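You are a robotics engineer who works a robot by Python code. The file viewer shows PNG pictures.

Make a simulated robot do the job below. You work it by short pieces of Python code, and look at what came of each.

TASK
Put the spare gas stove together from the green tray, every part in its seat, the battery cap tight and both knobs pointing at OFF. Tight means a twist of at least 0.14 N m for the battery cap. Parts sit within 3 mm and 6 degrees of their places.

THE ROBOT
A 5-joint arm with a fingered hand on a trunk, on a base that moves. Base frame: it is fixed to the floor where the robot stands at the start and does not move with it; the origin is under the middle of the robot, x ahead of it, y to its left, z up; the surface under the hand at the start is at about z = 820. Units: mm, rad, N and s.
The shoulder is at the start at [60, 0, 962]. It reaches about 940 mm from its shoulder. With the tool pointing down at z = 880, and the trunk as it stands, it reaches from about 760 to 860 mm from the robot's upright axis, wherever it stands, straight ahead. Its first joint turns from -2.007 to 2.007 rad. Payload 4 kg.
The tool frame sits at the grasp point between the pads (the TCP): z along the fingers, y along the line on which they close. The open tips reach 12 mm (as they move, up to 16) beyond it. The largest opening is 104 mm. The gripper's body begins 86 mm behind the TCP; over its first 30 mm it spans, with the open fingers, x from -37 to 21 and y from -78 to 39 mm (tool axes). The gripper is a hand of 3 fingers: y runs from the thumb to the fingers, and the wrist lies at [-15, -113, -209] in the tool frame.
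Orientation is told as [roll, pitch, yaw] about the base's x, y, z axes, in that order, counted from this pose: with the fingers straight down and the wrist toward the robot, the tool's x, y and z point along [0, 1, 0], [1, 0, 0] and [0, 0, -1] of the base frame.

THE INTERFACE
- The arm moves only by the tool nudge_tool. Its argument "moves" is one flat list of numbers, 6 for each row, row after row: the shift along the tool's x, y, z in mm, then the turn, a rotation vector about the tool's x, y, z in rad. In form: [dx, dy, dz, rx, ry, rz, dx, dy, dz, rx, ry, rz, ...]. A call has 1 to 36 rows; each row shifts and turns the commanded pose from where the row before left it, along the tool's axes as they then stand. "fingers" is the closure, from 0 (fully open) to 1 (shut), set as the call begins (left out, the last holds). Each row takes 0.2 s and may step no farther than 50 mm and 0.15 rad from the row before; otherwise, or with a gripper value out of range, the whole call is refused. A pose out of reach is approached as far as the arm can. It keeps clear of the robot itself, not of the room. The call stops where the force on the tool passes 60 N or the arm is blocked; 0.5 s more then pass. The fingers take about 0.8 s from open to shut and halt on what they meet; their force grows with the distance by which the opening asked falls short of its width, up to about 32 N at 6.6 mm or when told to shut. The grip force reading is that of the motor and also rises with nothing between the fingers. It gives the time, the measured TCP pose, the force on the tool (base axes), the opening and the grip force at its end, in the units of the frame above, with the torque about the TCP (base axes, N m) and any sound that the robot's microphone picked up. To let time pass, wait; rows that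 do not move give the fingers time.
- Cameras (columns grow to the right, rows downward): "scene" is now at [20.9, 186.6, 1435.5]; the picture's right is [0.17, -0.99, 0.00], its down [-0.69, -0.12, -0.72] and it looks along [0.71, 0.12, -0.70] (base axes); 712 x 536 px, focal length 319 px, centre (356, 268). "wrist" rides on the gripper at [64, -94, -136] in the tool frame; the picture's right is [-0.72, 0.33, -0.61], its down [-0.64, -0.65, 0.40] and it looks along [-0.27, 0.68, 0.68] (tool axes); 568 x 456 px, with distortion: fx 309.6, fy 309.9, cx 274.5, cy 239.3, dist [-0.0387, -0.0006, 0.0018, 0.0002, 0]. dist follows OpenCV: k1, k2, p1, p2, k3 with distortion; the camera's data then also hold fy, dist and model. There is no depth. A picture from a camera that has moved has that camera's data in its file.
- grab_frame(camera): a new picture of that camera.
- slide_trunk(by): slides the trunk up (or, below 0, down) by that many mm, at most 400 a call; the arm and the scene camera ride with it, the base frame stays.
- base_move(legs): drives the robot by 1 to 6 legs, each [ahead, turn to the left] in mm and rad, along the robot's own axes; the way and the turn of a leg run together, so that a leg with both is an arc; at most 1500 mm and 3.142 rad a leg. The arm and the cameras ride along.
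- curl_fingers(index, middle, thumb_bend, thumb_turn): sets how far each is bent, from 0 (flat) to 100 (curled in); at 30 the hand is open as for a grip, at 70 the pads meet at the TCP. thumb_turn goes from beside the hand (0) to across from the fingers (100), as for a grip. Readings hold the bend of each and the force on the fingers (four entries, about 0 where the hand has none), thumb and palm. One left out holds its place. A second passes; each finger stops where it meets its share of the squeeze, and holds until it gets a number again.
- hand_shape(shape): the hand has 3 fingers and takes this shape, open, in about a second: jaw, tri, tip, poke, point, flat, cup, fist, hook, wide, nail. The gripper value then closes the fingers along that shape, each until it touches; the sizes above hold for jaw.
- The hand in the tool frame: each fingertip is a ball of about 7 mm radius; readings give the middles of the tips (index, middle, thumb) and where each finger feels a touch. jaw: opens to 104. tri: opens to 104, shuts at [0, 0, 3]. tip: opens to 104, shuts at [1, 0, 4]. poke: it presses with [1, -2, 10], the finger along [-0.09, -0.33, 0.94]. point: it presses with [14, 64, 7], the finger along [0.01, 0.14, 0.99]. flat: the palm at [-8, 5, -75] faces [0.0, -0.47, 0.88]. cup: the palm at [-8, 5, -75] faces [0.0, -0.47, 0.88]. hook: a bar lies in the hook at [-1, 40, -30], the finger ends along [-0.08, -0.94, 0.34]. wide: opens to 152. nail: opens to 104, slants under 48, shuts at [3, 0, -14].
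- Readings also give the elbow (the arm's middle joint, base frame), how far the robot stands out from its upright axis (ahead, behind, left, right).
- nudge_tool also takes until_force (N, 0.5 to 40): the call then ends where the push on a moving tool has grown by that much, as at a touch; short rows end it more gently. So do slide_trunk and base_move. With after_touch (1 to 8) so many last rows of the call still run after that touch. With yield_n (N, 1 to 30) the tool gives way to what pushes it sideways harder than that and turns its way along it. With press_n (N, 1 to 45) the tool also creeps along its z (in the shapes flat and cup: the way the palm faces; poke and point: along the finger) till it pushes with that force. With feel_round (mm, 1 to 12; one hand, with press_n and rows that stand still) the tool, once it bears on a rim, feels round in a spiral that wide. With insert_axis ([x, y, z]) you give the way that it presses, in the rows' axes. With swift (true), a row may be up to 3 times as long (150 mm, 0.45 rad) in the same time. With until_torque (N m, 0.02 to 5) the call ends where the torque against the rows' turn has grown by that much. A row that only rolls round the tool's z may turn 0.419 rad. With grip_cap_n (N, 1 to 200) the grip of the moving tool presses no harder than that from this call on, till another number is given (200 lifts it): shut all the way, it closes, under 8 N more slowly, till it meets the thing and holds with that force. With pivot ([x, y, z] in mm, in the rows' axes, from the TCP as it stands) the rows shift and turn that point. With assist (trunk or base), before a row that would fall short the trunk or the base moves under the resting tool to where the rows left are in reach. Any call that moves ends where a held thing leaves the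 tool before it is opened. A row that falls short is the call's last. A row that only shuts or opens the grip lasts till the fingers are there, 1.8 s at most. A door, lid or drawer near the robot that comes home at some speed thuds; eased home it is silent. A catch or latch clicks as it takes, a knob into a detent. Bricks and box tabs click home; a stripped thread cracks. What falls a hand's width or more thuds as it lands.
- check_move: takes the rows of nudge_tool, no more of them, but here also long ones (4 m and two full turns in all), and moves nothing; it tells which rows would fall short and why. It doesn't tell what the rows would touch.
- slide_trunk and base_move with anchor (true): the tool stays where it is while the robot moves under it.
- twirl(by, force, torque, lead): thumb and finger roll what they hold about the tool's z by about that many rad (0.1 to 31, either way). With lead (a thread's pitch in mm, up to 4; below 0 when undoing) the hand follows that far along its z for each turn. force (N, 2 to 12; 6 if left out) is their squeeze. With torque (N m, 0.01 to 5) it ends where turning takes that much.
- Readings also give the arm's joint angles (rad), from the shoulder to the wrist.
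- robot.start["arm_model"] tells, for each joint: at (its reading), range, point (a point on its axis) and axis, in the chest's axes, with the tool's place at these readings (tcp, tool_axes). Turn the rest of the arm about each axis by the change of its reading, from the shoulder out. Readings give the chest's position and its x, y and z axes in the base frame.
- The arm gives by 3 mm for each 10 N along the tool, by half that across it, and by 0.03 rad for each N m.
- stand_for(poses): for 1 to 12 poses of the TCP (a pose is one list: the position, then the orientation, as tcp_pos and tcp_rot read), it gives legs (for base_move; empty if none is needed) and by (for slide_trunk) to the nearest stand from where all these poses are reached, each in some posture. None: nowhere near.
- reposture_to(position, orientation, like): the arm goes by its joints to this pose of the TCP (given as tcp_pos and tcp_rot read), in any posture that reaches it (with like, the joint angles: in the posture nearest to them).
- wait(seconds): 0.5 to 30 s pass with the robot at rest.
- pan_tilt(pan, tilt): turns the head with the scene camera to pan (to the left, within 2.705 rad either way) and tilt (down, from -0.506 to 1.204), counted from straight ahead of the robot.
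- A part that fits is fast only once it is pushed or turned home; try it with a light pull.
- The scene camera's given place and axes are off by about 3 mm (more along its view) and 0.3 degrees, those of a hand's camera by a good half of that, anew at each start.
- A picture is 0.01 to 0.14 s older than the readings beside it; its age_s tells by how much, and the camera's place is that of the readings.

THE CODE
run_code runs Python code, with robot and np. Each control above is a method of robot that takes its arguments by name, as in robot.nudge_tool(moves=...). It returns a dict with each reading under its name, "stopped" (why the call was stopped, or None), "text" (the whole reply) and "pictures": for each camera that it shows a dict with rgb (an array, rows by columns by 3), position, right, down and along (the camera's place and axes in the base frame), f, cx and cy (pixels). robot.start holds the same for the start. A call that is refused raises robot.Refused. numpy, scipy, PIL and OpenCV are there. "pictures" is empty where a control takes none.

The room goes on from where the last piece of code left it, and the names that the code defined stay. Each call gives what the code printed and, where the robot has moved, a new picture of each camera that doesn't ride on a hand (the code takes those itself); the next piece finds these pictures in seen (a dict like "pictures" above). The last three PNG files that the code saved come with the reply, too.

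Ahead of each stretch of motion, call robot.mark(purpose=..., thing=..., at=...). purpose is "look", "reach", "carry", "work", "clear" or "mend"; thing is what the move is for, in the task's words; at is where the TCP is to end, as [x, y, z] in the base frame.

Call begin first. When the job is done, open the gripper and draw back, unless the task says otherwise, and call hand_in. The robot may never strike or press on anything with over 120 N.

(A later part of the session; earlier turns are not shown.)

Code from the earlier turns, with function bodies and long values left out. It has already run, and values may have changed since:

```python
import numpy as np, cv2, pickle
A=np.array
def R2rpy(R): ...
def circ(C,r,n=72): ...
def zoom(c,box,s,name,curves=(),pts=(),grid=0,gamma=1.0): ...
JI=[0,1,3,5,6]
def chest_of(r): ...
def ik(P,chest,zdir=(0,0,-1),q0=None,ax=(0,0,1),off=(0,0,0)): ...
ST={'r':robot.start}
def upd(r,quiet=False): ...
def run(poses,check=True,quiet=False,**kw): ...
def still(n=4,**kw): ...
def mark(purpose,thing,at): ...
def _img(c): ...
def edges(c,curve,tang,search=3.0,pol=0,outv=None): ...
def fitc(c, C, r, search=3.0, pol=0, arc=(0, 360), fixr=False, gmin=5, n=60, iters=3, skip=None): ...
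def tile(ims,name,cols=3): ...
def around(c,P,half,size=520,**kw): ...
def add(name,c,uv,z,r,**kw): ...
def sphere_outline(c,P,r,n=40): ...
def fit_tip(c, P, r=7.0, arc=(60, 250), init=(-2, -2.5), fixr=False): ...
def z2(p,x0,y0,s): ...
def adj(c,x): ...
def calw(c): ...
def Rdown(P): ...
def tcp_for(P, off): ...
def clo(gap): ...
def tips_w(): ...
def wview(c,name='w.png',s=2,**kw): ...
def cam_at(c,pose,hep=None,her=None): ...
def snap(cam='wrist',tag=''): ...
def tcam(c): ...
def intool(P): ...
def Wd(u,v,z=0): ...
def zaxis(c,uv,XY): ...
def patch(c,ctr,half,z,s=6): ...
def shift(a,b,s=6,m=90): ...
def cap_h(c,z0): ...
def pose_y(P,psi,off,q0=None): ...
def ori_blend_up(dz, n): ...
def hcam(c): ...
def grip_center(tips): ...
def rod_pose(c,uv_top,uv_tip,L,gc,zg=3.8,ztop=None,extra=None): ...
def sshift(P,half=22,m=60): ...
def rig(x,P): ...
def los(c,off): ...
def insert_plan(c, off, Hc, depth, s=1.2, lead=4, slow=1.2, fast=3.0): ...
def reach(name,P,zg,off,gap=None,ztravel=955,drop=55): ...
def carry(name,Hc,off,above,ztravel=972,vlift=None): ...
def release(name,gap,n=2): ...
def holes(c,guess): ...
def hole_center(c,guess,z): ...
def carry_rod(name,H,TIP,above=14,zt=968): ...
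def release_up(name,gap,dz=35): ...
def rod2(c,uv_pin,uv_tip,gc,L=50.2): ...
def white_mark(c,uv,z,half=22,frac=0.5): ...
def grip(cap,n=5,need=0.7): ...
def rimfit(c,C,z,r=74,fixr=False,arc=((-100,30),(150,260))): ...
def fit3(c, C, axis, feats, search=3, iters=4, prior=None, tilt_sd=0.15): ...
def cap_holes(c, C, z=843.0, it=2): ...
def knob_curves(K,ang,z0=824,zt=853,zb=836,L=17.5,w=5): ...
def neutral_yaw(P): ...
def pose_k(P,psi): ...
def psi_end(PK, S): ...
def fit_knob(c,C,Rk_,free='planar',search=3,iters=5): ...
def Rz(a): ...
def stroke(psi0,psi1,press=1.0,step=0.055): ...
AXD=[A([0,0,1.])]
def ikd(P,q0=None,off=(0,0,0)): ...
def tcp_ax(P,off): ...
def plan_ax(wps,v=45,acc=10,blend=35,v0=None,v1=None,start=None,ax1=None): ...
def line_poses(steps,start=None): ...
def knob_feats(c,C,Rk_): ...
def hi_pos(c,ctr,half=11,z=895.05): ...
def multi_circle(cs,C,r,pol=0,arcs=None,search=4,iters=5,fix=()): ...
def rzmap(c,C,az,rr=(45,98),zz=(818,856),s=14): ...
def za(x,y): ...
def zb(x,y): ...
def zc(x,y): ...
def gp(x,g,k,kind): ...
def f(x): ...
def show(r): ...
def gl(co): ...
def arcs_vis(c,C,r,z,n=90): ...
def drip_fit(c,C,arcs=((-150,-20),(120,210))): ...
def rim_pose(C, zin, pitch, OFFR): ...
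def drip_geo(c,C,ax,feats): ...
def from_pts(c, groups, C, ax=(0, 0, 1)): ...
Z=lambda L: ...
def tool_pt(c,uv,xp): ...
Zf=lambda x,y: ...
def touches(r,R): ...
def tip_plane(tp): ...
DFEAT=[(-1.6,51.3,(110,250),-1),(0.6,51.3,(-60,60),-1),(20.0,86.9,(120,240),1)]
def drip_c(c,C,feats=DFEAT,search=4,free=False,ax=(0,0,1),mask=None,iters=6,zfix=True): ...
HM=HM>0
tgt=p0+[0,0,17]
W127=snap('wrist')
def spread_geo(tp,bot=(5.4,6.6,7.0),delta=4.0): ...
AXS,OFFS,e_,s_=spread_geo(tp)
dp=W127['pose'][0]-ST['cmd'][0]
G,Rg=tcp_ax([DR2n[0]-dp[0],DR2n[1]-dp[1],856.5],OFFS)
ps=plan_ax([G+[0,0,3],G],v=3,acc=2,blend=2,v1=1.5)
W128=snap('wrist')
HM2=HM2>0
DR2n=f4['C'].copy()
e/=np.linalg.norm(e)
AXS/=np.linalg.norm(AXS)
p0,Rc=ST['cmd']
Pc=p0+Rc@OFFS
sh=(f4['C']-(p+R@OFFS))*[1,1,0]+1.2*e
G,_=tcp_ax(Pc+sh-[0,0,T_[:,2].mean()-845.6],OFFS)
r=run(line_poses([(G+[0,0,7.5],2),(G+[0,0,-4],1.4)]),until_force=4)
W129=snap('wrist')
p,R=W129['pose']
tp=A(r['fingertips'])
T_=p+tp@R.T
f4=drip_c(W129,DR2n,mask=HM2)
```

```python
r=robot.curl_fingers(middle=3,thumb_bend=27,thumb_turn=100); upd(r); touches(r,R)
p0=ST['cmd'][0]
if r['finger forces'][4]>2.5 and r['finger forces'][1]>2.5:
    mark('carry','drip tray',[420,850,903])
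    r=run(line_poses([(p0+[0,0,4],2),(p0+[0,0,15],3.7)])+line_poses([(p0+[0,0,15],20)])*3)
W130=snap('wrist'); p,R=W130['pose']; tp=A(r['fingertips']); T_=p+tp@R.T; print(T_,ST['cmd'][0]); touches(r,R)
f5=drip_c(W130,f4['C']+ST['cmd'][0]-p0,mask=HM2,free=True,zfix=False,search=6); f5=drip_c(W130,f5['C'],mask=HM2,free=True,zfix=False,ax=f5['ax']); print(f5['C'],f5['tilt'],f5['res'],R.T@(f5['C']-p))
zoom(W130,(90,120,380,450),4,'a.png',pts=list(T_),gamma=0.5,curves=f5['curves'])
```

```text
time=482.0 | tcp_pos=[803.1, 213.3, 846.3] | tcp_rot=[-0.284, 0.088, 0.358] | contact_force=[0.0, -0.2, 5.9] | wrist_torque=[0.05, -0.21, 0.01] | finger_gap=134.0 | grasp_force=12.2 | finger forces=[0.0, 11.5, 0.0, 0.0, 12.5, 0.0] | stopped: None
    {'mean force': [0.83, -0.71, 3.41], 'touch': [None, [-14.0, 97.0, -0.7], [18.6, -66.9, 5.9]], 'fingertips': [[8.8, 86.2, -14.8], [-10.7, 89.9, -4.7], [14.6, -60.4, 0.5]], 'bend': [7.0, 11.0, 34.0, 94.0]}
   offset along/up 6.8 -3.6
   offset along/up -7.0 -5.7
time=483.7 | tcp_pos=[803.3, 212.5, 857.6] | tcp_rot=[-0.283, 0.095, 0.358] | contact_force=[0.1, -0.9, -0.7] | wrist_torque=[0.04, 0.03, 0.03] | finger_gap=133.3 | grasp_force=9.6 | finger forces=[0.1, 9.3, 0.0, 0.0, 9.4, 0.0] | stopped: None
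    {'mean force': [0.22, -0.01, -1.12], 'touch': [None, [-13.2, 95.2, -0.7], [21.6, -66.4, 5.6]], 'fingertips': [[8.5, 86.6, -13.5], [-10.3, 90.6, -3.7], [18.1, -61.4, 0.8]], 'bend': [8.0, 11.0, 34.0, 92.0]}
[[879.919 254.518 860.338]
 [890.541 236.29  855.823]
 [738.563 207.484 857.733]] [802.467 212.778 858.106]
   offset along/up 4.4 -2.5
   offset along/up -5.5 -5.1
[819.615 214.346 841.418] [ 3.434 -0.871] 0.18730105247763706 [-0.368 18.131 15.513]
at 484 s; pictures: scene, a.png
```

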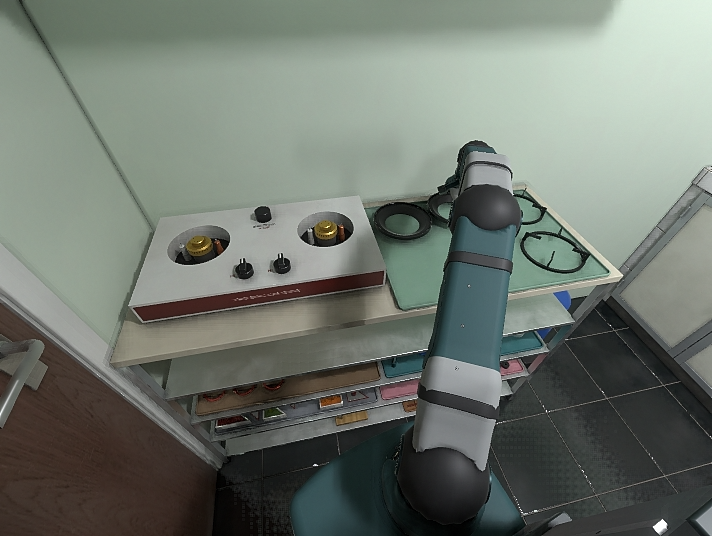

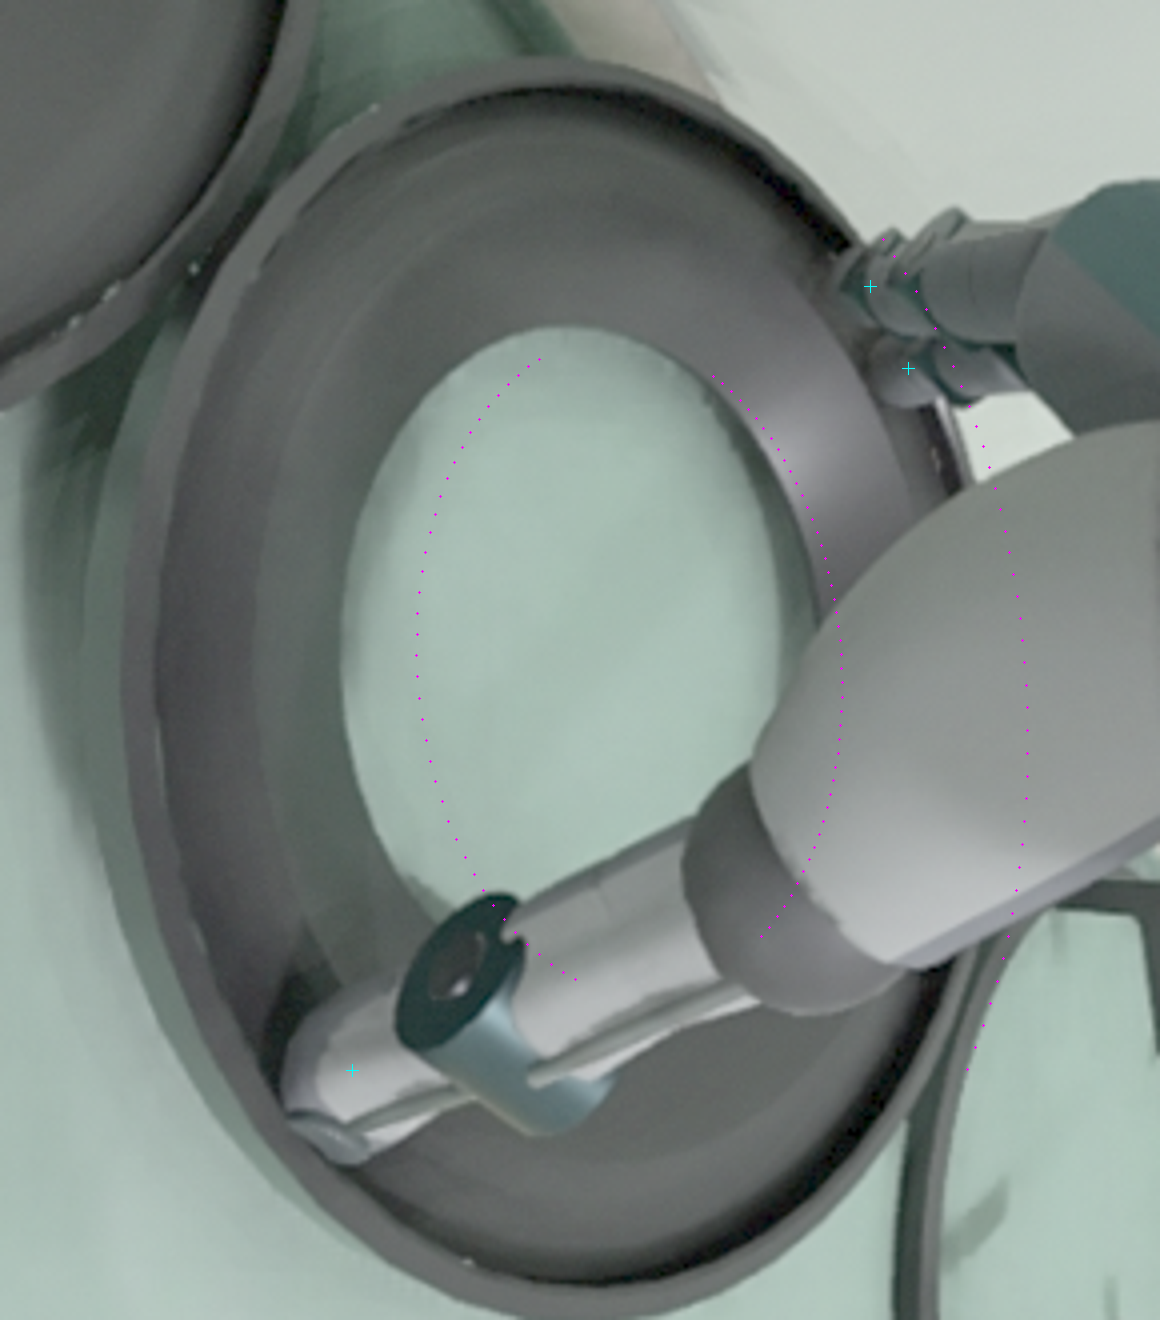

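```python
HM3=HM2.astype(np.uint8); cv2.fillPoly(HM3,[A([(275,300),(300,250),(310,385),(240,410),(180,418),(155,405),(158,375),(190,350),(250,325)],np.int32)],1); HM3=HM3>0
Z=lambda L:[A([90+x/4-.5,120+y/4-.5]) for x,y in L]
groups=[(0.6,51.3,Z([(342,660),(365,490),(440,375),(565,325),(370,830)])),(-1.6,51.3,Z([(730,400),(790,500),(818,600)])),(20,86.9,Z([(545,56),(700,95),(820,200),(965,450),(580,1318),(800,1240),(125,700)])),(20,83.3,Z([(157,660),(560,87),(600,1284),(200,950)]))]
C,ax,res=from_pts(W130,groups,[818,218,838],(0,0)); print(C,np.degrees(ax[:2]),res)
DF2=[(-1.6,51.3,(120,240),0),(0.6,51.3,(-110,100),-1),(20.0,86.9,(120,240),1),(20,83.3,(60,300),1)]
f5=drip_c(W130,C,feats=DF2,mask=HM3,free=True,zfix=False,ax=ax,search=2); print(f5['C'],f5['tilt'],f5['res'],R.T@(f5['C']-p))
C,ax=f5['C'],f5['ax']
for t_,c_ in zip(tp,r['touch']):
    for q_ in (t_,c_):
        if q_ is None: continue
        d=p+R@A(q_)-C; h=d@ax; print('r,h',np.linalg.norm(d-h*ax).round(1),h.round(1),end=' | ')
    print()
a_,b_=[p+R@A(r['touch'][i]) for i in (1,2)]; e=(a_-b_)/np.linalg.norm(a_-b_); s_=np.cross([0,0,1],e); print('CoM left of line',(C+10*ax-a_)@s_,'below',(a_-(C+10*ax)+e*((C+10*ax-a_)@e))[2], 'lowest',C[2]-1.6-51.3*np.hypot(*ax[:2]))
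zoom(W130,(90,120,380,456),4,'a.png',pts=list(T_),gamma=0.5,curves=f5['curves'])
```

```text
[814.81  218.333 836.741] [-0.148  0.427] 1.1324089432352402
[814.271 218.375 836.839] [ 0.62  -0.786] 0.14506175033492685 [ 6.415 14.968 18.638]
r,h 74.9 23.7 | 
r,h 78.2 19.6 | r,h 83.1 17.2 | 
r,h 76.7 20.2 | r,h 82.4 15.1 | 
CoM left of line -2.6802932846220426 below 6.1453581912522255 lowest 834.3423586279229
at 484 s; pictures: a.png
```

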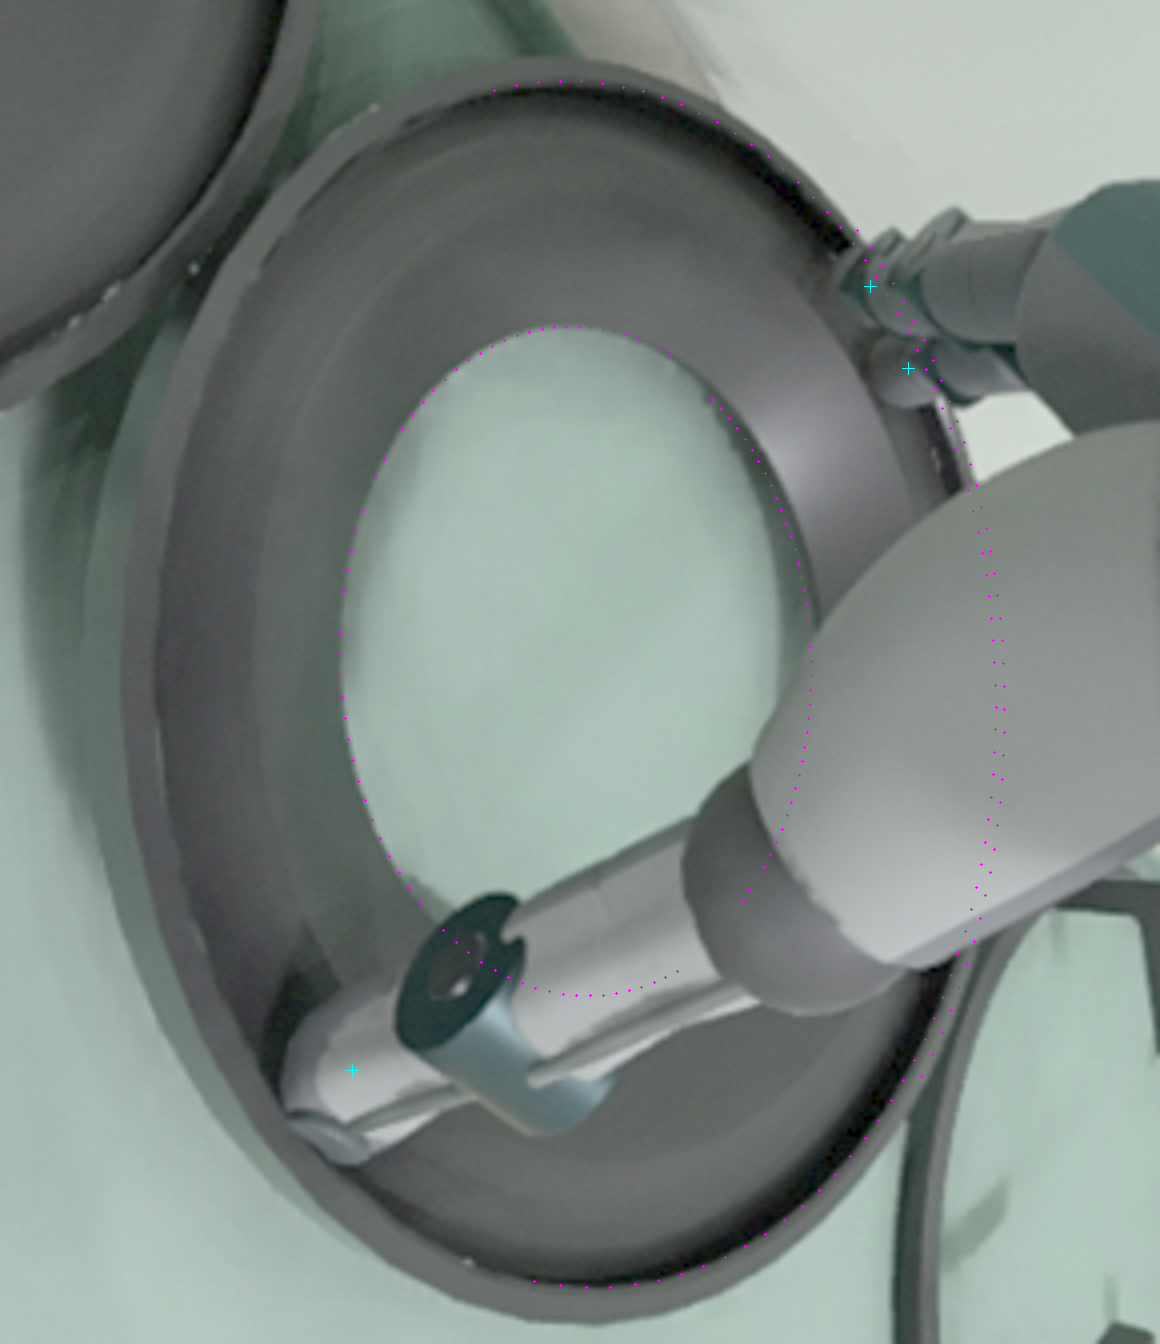

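```python
OFFD=R.T@(f5['C']-p); AXT=R.T@-f5['ax']; p0=ST['cmd'][0]
r=run(plan_ax([p0+[0,0,45],p0+[-25,15,108]],v=18,acc=4,blend=25,v1=6))
W131=snap('wrist'); p,R=W131['pose']; touches(r,R)
f6=drip_c(W131,p+R@OFFD,feats=DF2,mask=HM3,free=True,zfix=False,ax=-R@AXT,search=3); print(f6['C'],f6['tilt'],f6['res'],R.T@(f6['C']-p),OFFD)
zoom(W131,(90,120,380,456),3,'a.png',gamma=0.5,curves=f6['curves'])
```

```text
time=486.1 | tcp_pos=[779.5, 228.1, 965.9] | tcp_rot=[-0.278, 0.092, 0.37] | contact_force=[-0.3, -0.4, -1.5] | wrist_torque=[-0.01, 0.01, -0.01] | finger_gap=133.3 | grasp_force=9.5 | finger forces=[0.1, 9.2, 0.0, 0.0, 9.0, 0.0] | stopped: None
    {'touch': [None, [-14.0, 96.0, 0.7], [22.8, -68.0, 4.8]], 'fingertips': [[8.5, 86.6, -13.5], [-10.3, 90.6, -3.7], [18.1, -61.4, 0.8]], 'bend': [8.0, 11.0, 34.0, 92.0]}
   offset along/up 5.1 -3.7
   offset along/up -7.0 -4.5
[789.7   233.314 945.802] [-0.027 -0.742] 0.17883863383768497 [ 6.424 15.139 18.5  ] [ 6.415 14.968 18.638]
at 486 s; pictures: scene, a.png
```

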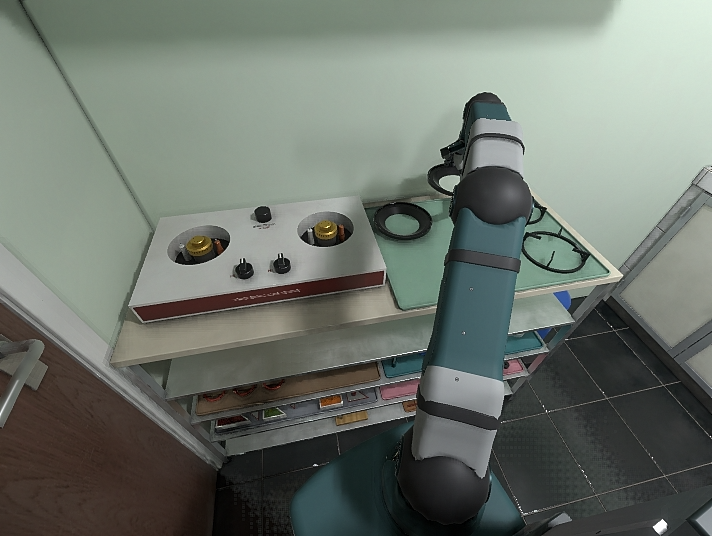

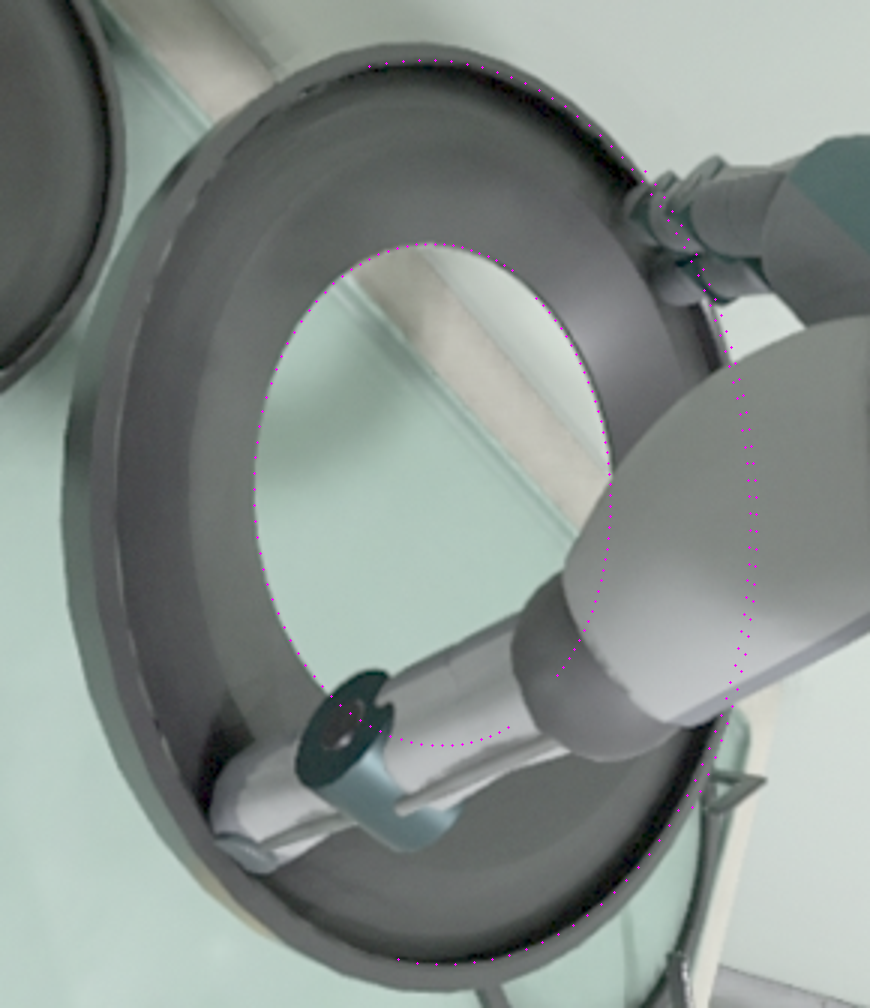

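```python
import inspect
c=snap('wrist'); s=snap('scene')
from PIL import Image
Image.fromarray(s['rgb']).resize((1424,1072),Image.LANCZOS).save('s.png')
Image.fromarray(c['rgb']).resize((1136,912),Image.LANCZOS).save('w.png')
print(ST['cmd'][0], OFFD, AXT, AXD[0])
print(DF2, DFEAT)
print(ST['r']['text'])
```

```text
[777.467 227.778 966.106] [ 6.415 14.968 18.638] [0.294 0.087 0.952] [0.277 0.091 0.957]
[(-1.6, 51.3, (120, 240), 0), (0.6, 51.3, (-110, 100), -1), (20.0, 86.9, (120, 240), 1), (20, 83.3, (60, 300), 1)] [(-1.6, 51.3, (110, 250), -1), (0.6, 51.3, (-60, 60), -1), (20.0, 86.9, (120, 240), 1)]
time: 486.1
tcp_pos: [779.5, 228.1, 965.9]
tcp_rot: [-0.278, 0.092, 0.37]
contact_force: [-0.3, -0.4, -1.5]
wrist_torque: [-0.01, 0.01, -0.01]
finger_gap: 133.3
grasp_force: 9.5
shape: fingers
bend: [8.0, 11.0, 34.0, 92.0]
finger forces: [0.1, 9.2, 0.0, 0.0, 9.0, 0.0]
fingertips: [[8.5, 86.6, -13.5], [-10.3, 90.6, -3.7], [18.1, -61.4, 0.8]]
touch: [-, [-14.0, 96.0, 0.7], [22.8, -68.0, 4.8]]
joint angles: [0.674, 0.733, 0.0, 0.965, 0.0, 0.833, -0.497]
elbow: [318.0, 243.2, 1188.0]
joints allow a turn about the tool's z of: [0.0, 0.0]
trunk travel left (down, up): [-475.0, 515.0]
robot x, y, heading: [15.3, 212.2, 0.648]
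stands out: [715.0, 286.0, 326.0, 491.0]
chest position: [15.3, 211.1, 962.1]
chest axes: [[0.7961, 0.6052, -0.0001], [-0.6052, 0.7961, 0.0001], [0.0001, 0.0, 1.0]]
head pan, tilt: [-0.419, 0.799]
at 486 s; pictures: s.png, w.png
```

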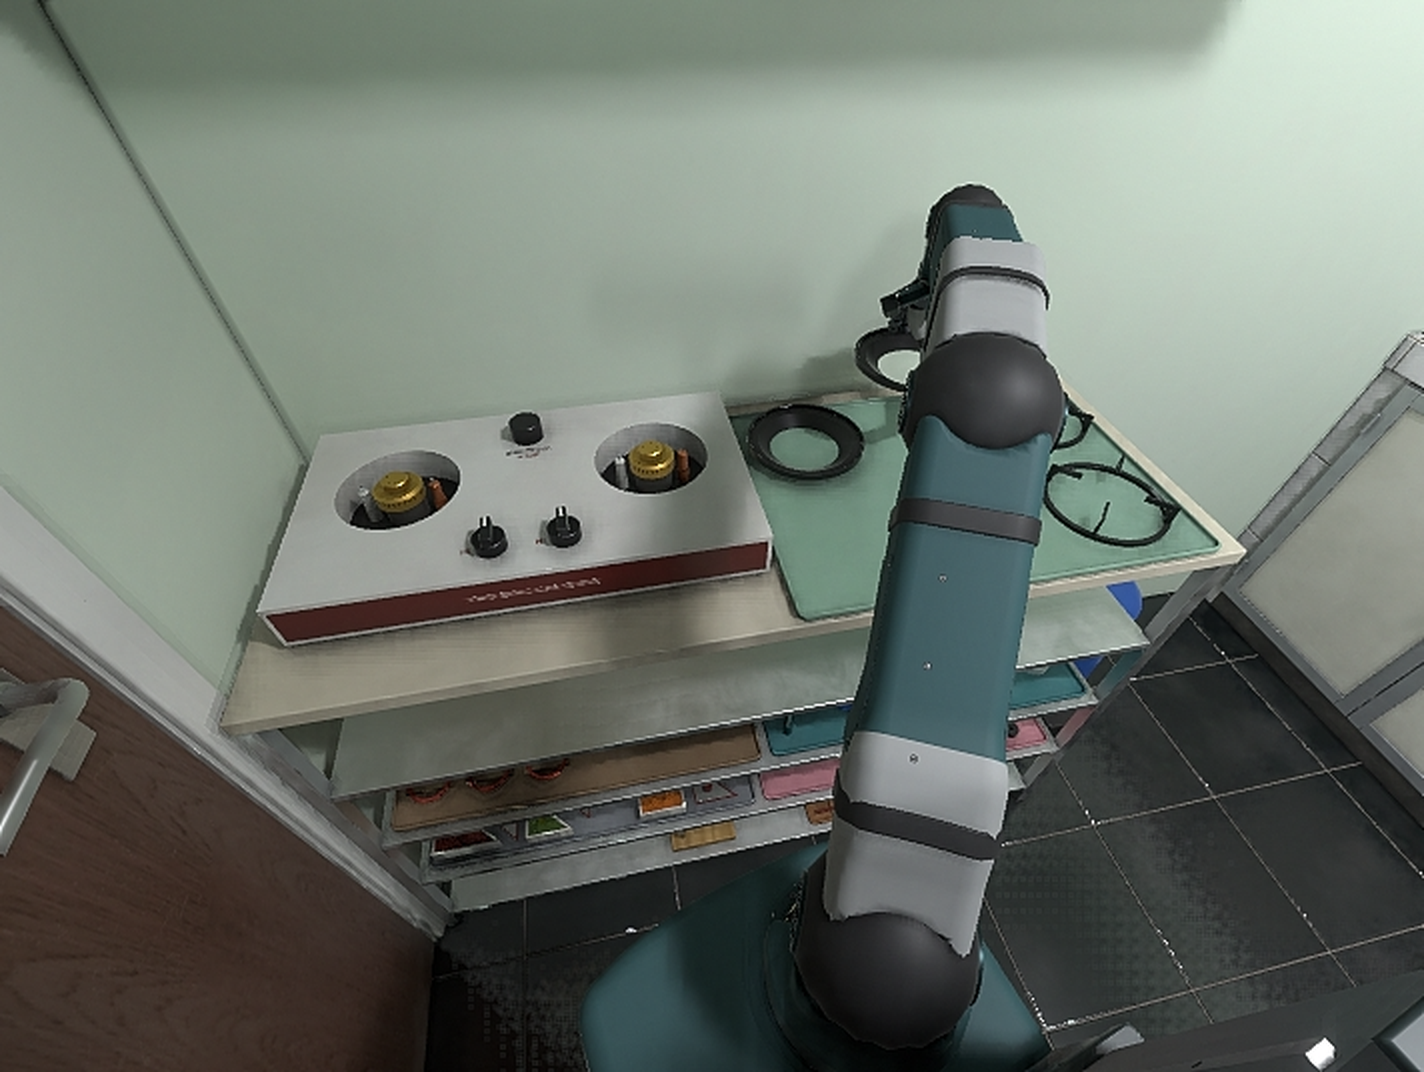

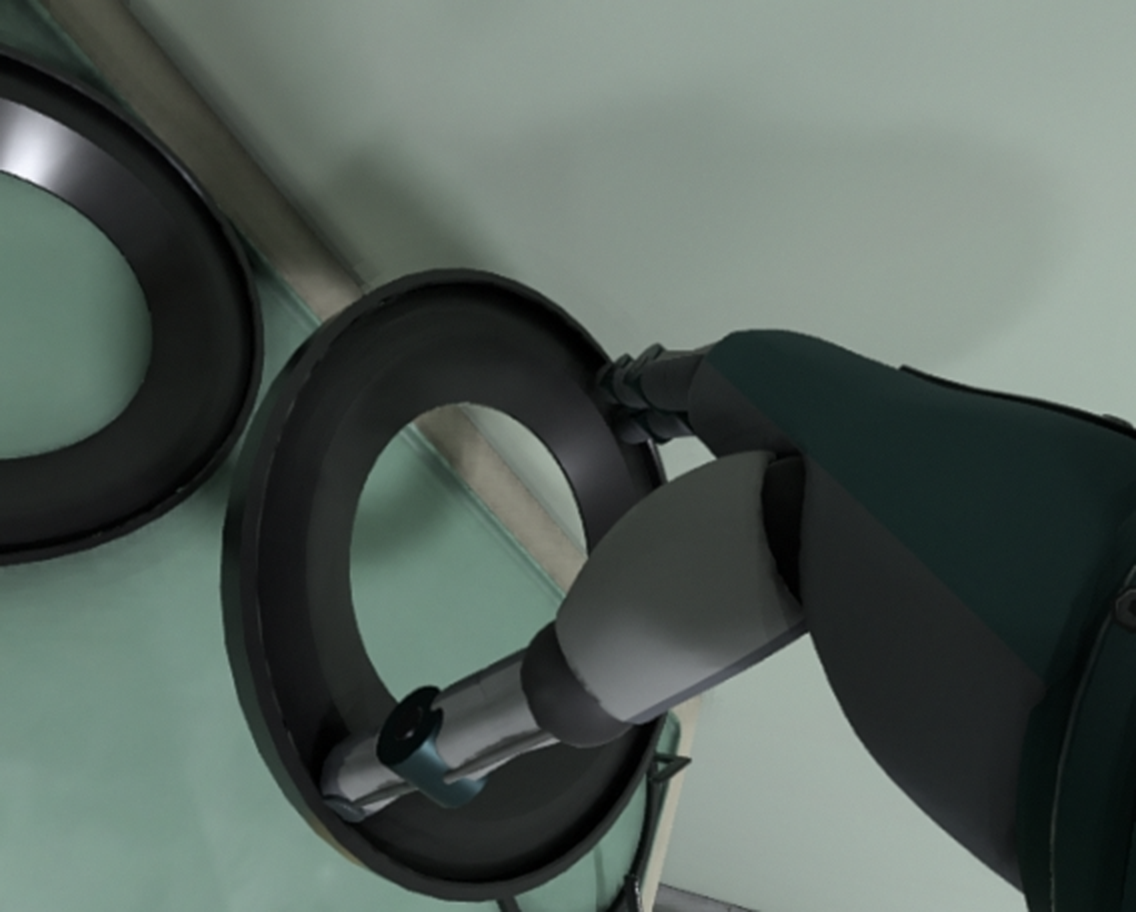

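```python
AXD[0]=A(AXT)*0.5+A(AXS)*0.5; AXD[0]/=np.linalg.norm(AXD[0])
WL=A([437.7,852.8]); WR=A([571.8,562.2])
G,RG=tcp_ax([WL[0],WL[1],917.5],OFFD)
Gs,_=tcp_ax([WL[0],WL[1],884.5],OFFD)
V1,_=tcp_ax([WL[0]+18,WL[1]-35,946],OFFD)
poses=plan_ax([V1,G],v=30,acc=5,blend=30)
print(G,Gs,len(poses))
for P_,R_ in poses[-9:]: print(P_+R_@OFFD)
mark('carry','drip tray',Gs)
r=run(poses)
r=still(2)
W132=c=snap('wrist'); wview(c)
print(r['finger forces'],r['contact_force'])
```

```text
[436.543 839.68  938.455] [436.543 839.68  905.455] 29
[514.033 717.016 945.848]
[498.991 743.013 945.887]
[483.958 768.982 945.926]
[469.346 794.23  945.901]
[457.404 815.384 942.083]
[448.821 831.273 934.346]
[443.173 842.153 926.172]
[439.536 849.227 920.41 ]
[437.7 852.8 917.5]
time=492.3 | tcp_pos=[437.5, 839.1, 937.8] | tcp_rot=[-0.288, 0.092, 1.42] | contact_force=[-0.4, 1.1, -1.6] | wrist_torque=[-0.01, -0.02, -0.02] | finger_gap=133.7 | grasp_force=8.3 | finger forces=[0.0, 8.5, 0.0, 0.0, 8.4, 0.1] | stopped: None
    {'touch': [None, [-14.2, 95.8, 0.4], [23.6, -67.6, 5.8]], 'fingertips': [[8.5, 86.6, -13.5], [-10.3, 90.6, -3.7], [18.1, -61.4, 0.8]], 'bend': [8.0, 11.0, 26.0, 92.0]}
time=492.8 | tcp_pos=[437.4, 839.1, 937.9] | tcp_rot=[-0.288, 0.092, 1.42] | contact_force=[-0.5, 0.6, -1.3] | wrist_torque=[0.02, 0.03, -0.02] | finger_gap=133.7 | grasp_force=8.9 | finger forces=[0.0, 8.5, 0.1, 0.1, 8.5, 0.0] | stopped: None
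    {'mean force': [-0.07, 0.12, -1.19], 'touch': [None, [-14.2, 95.6, 0.0], [23.0, -67.2, 4.8]], 'fingertips': [[8.5, 86.6, -13.5], [-10.3, 90.6, -3.7], [18.1, -61.4, 0.8]], 'bend': [8.0, 11.0, 26.0, 92.0]}
[0.0, 8.5, 0.1, 0.1, 8.5, 0.0] [-0.5, 0.6, -1.3]
at 493 s; pictures: scene, w.png
```

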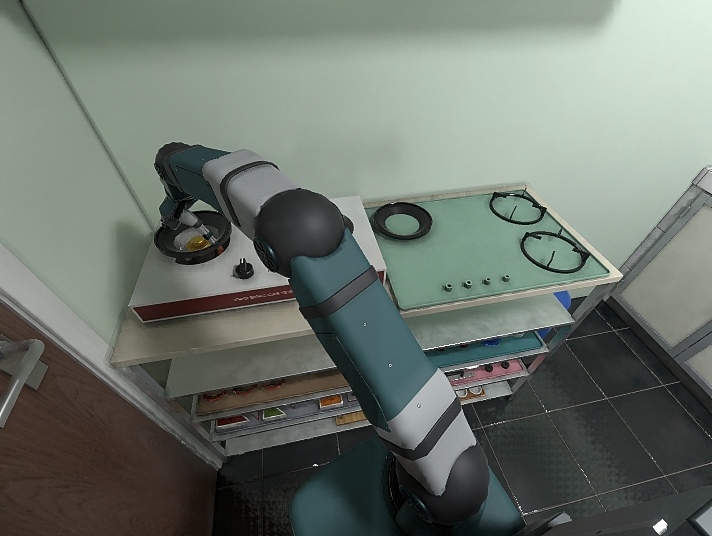

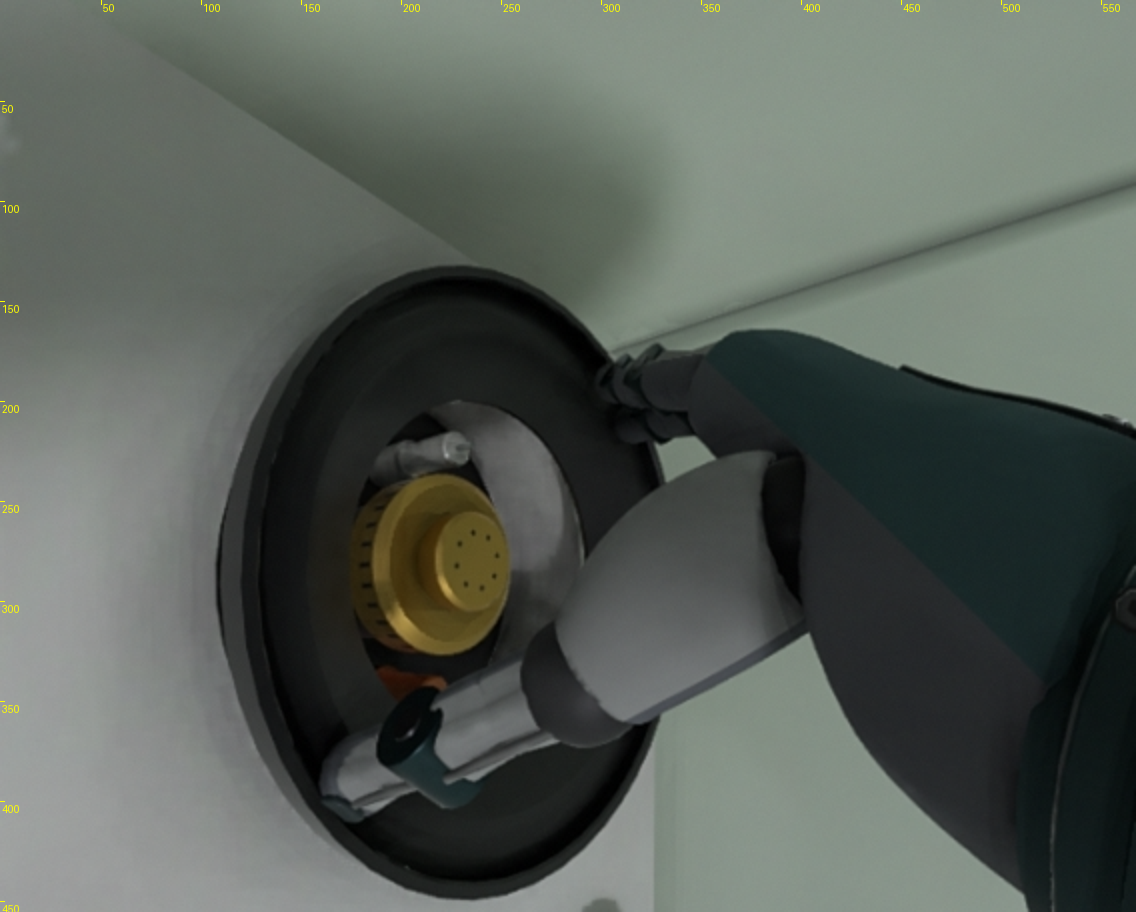

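```python
p,R=c['pose']
f7=drip_c(c,p+R@OFFD,feats=DF2,mask=HM3,free=True,zfix=False,ax=-R@AXT,search=3)
print(f7['C'],f7['tilt'],f7['res'], R.T@(f7['C']-p), c['dread'])
Cc,rr=cap_holes(c,[WL[0],WL[1]],909.0); print(Cc,rr.mean(),rr)
zoom(c,(90,110,350,456),3,'z.png',curves=f7['curves']+[circ([Cc[0],Cc[1],909],9.1),circ([Cc[0],Cc[1],895.05],74.3)],gamma=0.7)
s=seen['scene']
zoom(snap('scene'),(360,170,640,320),4,'z2.png')
```

```text
[437.054 853.079 918.357] [1.064 1.583] 0.24656008546227245 [ 6.645 15.013 16.853] [0.406 0.201 1.852]
[437.655 854.486 909.   ] 9.093115382464916 [9.138 9.07  9.072 9.102 9.075 9.152 9.055 9.081]
at 493 s; pictures: z.png, z2.png
```

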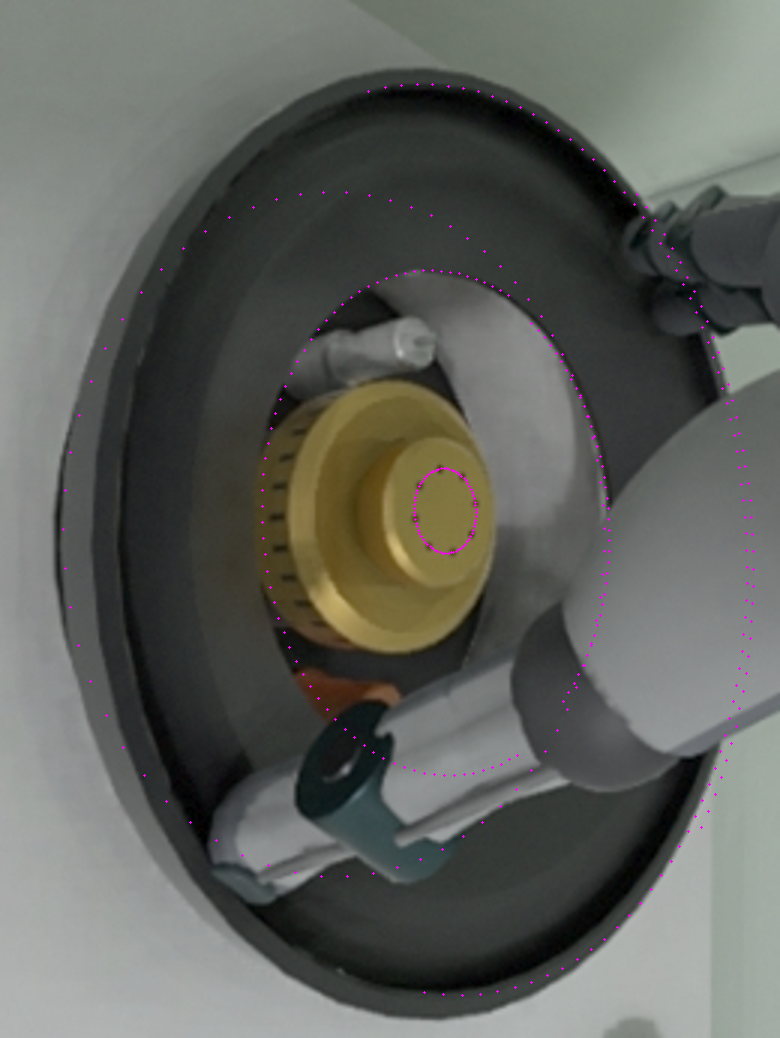

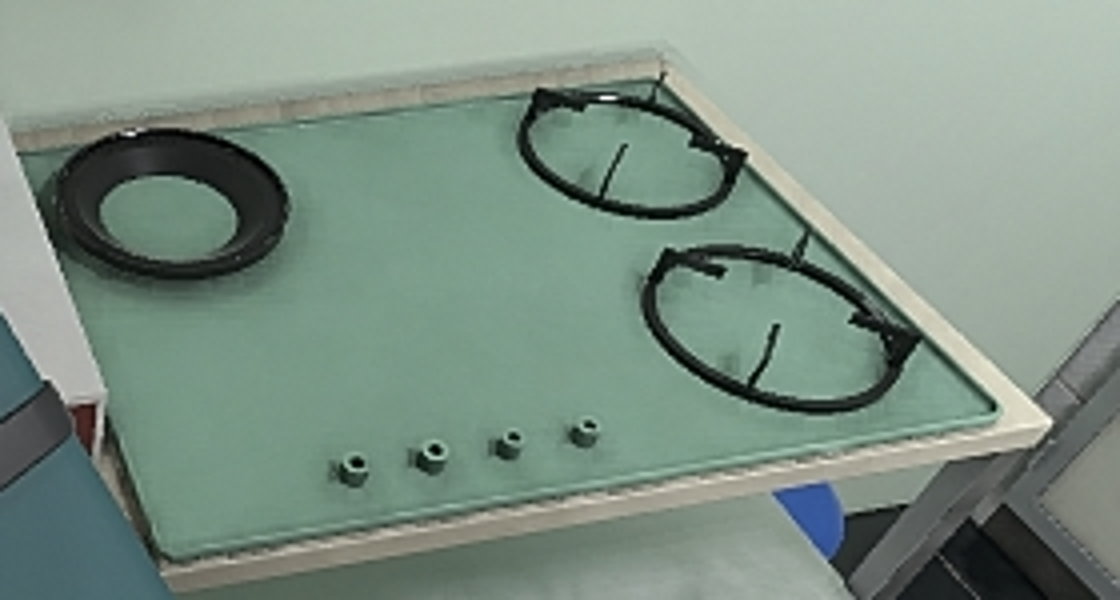

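```python
OFFD=R.T@(f7['C']-p); AXT=-R.T@f7['ax']; AXD[0]=A(AXT)
d=A([Cc[0],Cc[1]-0.4,0])-p-R@OFFD
P0=ST['cmd'][0]+ST['cmd'][1]@OFFD; tgt=P0[:2]+d[:2]; dz=P0[2]-f7['C'][2]
print(P0,tgt,dz)
zs=[915,910.5,906,902,898.5,895,892,889.5,887.5,886,884.8,883.6,882.4,881.2,880]
poses=[]; a0=ST['cmd'][1].T@A([0,0,-1.]); ch=chest_of(ST['r']); q=A(ST['r']['joint angles'])[JI]
for i,z in enumerate(zs):
    f_=min(1,(i+1)/2); a=a0*(1-f_)+AXD[0]*f_; P_=A([*(P0[:2]*(1-f_)+tgt*f_),z+dz])
    q,R2,e=ik(P_,ch,(0,0,-1),q,ax=a/np.linalg.norm(a),off=OFFD); assert e<0.3; poses.append((P_-R2@OFFD,R2))
r=run(poses,until_force=2.5)
r=still(3)
W133=c=snap('wrist'); p,R=c['pose']; print('ref',p+R@OFFD, ST['cmd'][0]+ST['cmd'][1]@OFFD)
f8=drip_c(c,p+R@OFFD,feats=DF2,mask=HM3,free=True,zfix=False,ax=(0,0,1),search=3)
print(f8['C'],f8['tilt'],f8['res'], R.T@(f8['C']-p), c['dread'])
Cc2,rr=cap_holes(c,[WL[0],WL[1]+1],909.0); print(Cc2,rr.mean())
wview(c,curves=f8['curves'],gamma=0.7)
```

```text
[437.005 853.098 919.134] [437.605 854.105] 0.7764023557232349
time=495.6 | tcp_pos=[437.2, 840.1, 907.0] | tcp_rot=[-0.299, 0.065, 1.417] | contact_force=[0.1, -0.5, 0.0] | wrist_torque=[-0.09, 0.02, -0.03] | finger_gap=133.5 | grasp_force=8.8 | finger forces=[0.0, 8.6, 0.0, 0.0, 9.1, 0.1] | stopped: stopped in row 11: the force on the tool changed by as much as was asked; the commanded pose now lies on the row's line, as far along as the tool got
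    {'touch': [None, [-14.2, 95.8, 0.0], [23.1, -68.0, 5.0]], 'fingertips': [[8.5, 86.6, -13.5], [-9.9, 89.4, -4.5], [18.5, -61.6, -0.5]], 'bend': [8.0, 11.0, 26.0, 92.0]}
   aim [437.33 840.1  907.02] [-0.303  0.061  1.421]  meas-aim [-0.13 -0.   -0.02]  aim-tracked [ 0.51 -0.08  7.3 ]
time=496.2 | tcp_pos=[437.1, 840.2, 907.0] | tcp_rot=[-0.299, 0.065, 1.417] | contact_force=[0.6, 0.2, 1.3] | wrist_torque=[-0.13, 0.01, -0.03] | finger_gap=133.6 | grasp_force=8.3 | finger forces=[0.1, 8.8, 0.0, 0.0, 9.0, 0.0] | stopped: None
    {'mean force': [0.45, 0.39, -0.35], 'touch': [None, [-13.9, 95.7, -0.1], [23.3, -67.9, 3.7]], 'fingertips': [[8.5, 86.6, -13.5], [-9.9, 89.4, -4.5], [18.5, -61.6, -0.5]], 'bend': [8.0, 11.0, 26.0, 92.0]}
ref [437.895 853.638 888.309] [438.12  854.022 888.068]
[438.449 854.192 887.76 ] [-0.826  1.078] 0.20394864266534773 [ 6.354 15.678 17.475] [ 0.215 -0.969 -0.716]
[439.236 855.029 909.   ] 9.187513560000882
at 496 s; pictures: scene, w.png
```

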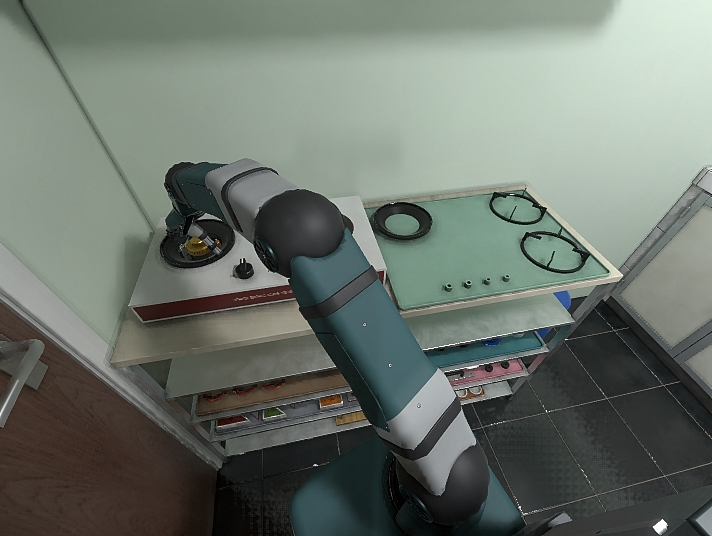

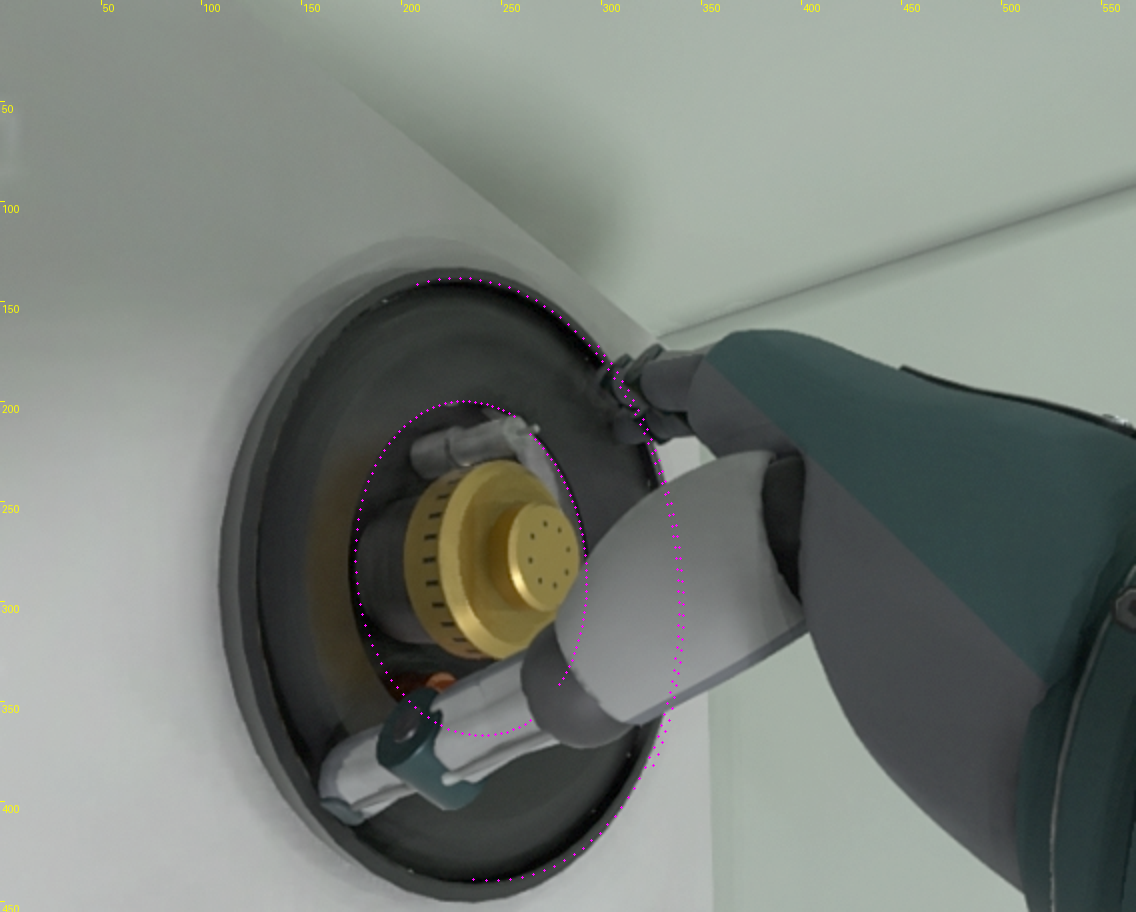

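```python
P=ST['cmd'][0]
r=run(line_poses([(P+[0,0,-3.0],0.75)]),until_force=3.5)
r=still(2)
W134=c=snap('wrist'); p,R=c['pose']; print('ref',p+R@OFFD, ST['cmd'][0]+ST['cmd'][1]@OFFD)
f8=drip_c(c,p+R@OFFD,feats=DF2,mask=HM3,free=True,zfix=False,ax=(0,0,1),search=3)
print(f8['C'],f8['tilt'],f8['res'], R.T@(f8['C']-p), c['dread'])
for z in (909,910,911):
    Cc2,rr=cap_holes(c,[WL[0],WL[1]+1],z); print(Cc2,rr.mean())
wview(c,gamma=0.7)
```

```text
time=497.8 | tcp_pos=[437.7, 839.7, 906.5] | tcp_rot=[-0.299, 0.065, 1.417] | contact_force=[-0.2, -0.2, -0.2] | wrist_torque=[-0.09, 0.02, -0.04] | finger_gap=134.2 | grasp_force=9.1 | finger forces=[0.1, 8.8, 0.0, 0.1, 9.6, 0.1] | stopped: stopped in row 4: the force on the tool changed by as much as was asked; the commanded pose now lies on the row's line, as far along as the tool got
    {'touch': [None, [-13.5, 96.1, 0.0], [22.5, -68.1, 4.4]], 'fingertips': [[8.5, 86.6, -13.5], [-9.9, 89.4, -4.5], [18.5, -61.6, -0.5]], 'bend': [8.0, 12.0, 26.0, 92.0]}
   aim [437.3  840.03 905.73] [-0.304  0.061  1.42 ]  meas-aim [ 0.4  -0.33  0.77]  aim-tracked [-0.03 -0.07  1.71]
time=498.2 | tcp_pos=[437.6, 839.8, 906.6] | tcp_rot=[-0.302, 0.066, 1.418] | contact_force=[0.1, -0.4, 0.5] | wrist_torque=[-0.06, 0.0, -0.02] | finger_gap=134.2 | grasp_force=8.6 | finger forces=[0.0, 8.9, 0.0, 0.1, 9.6, 0.0] | stopped: None
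    {'mean force': [0.04, -0.2, -0.1], 'touch': [None, [-13.8, 96.6, 0.4], [22.8, -67.5, 4.5]], 'fingertips': [[8.5, 86.6, -13.5], [-9.9, 89.4, -4.5], [18.5, -61.6, -0.5]], 'bend': [8.0, 12.0, 26.0, 92.0]}
ref [438.077 853.477 887.363] [438.1   853.959 886.782]
[438.499 853.945 886.921] [-0.795  1.338] 0.21604972069550127 [ 6.435 15.565 17.347] [-0.544 -1.177 -1.368]
[438.44  854.843 909.   ] 9.154059474132975
[437.441 854.075 910.   ] 9.07362890379163
[436.441 853.307 911.   ] 8.993198333450287
at 498 s; pictures: scene, w.png
```

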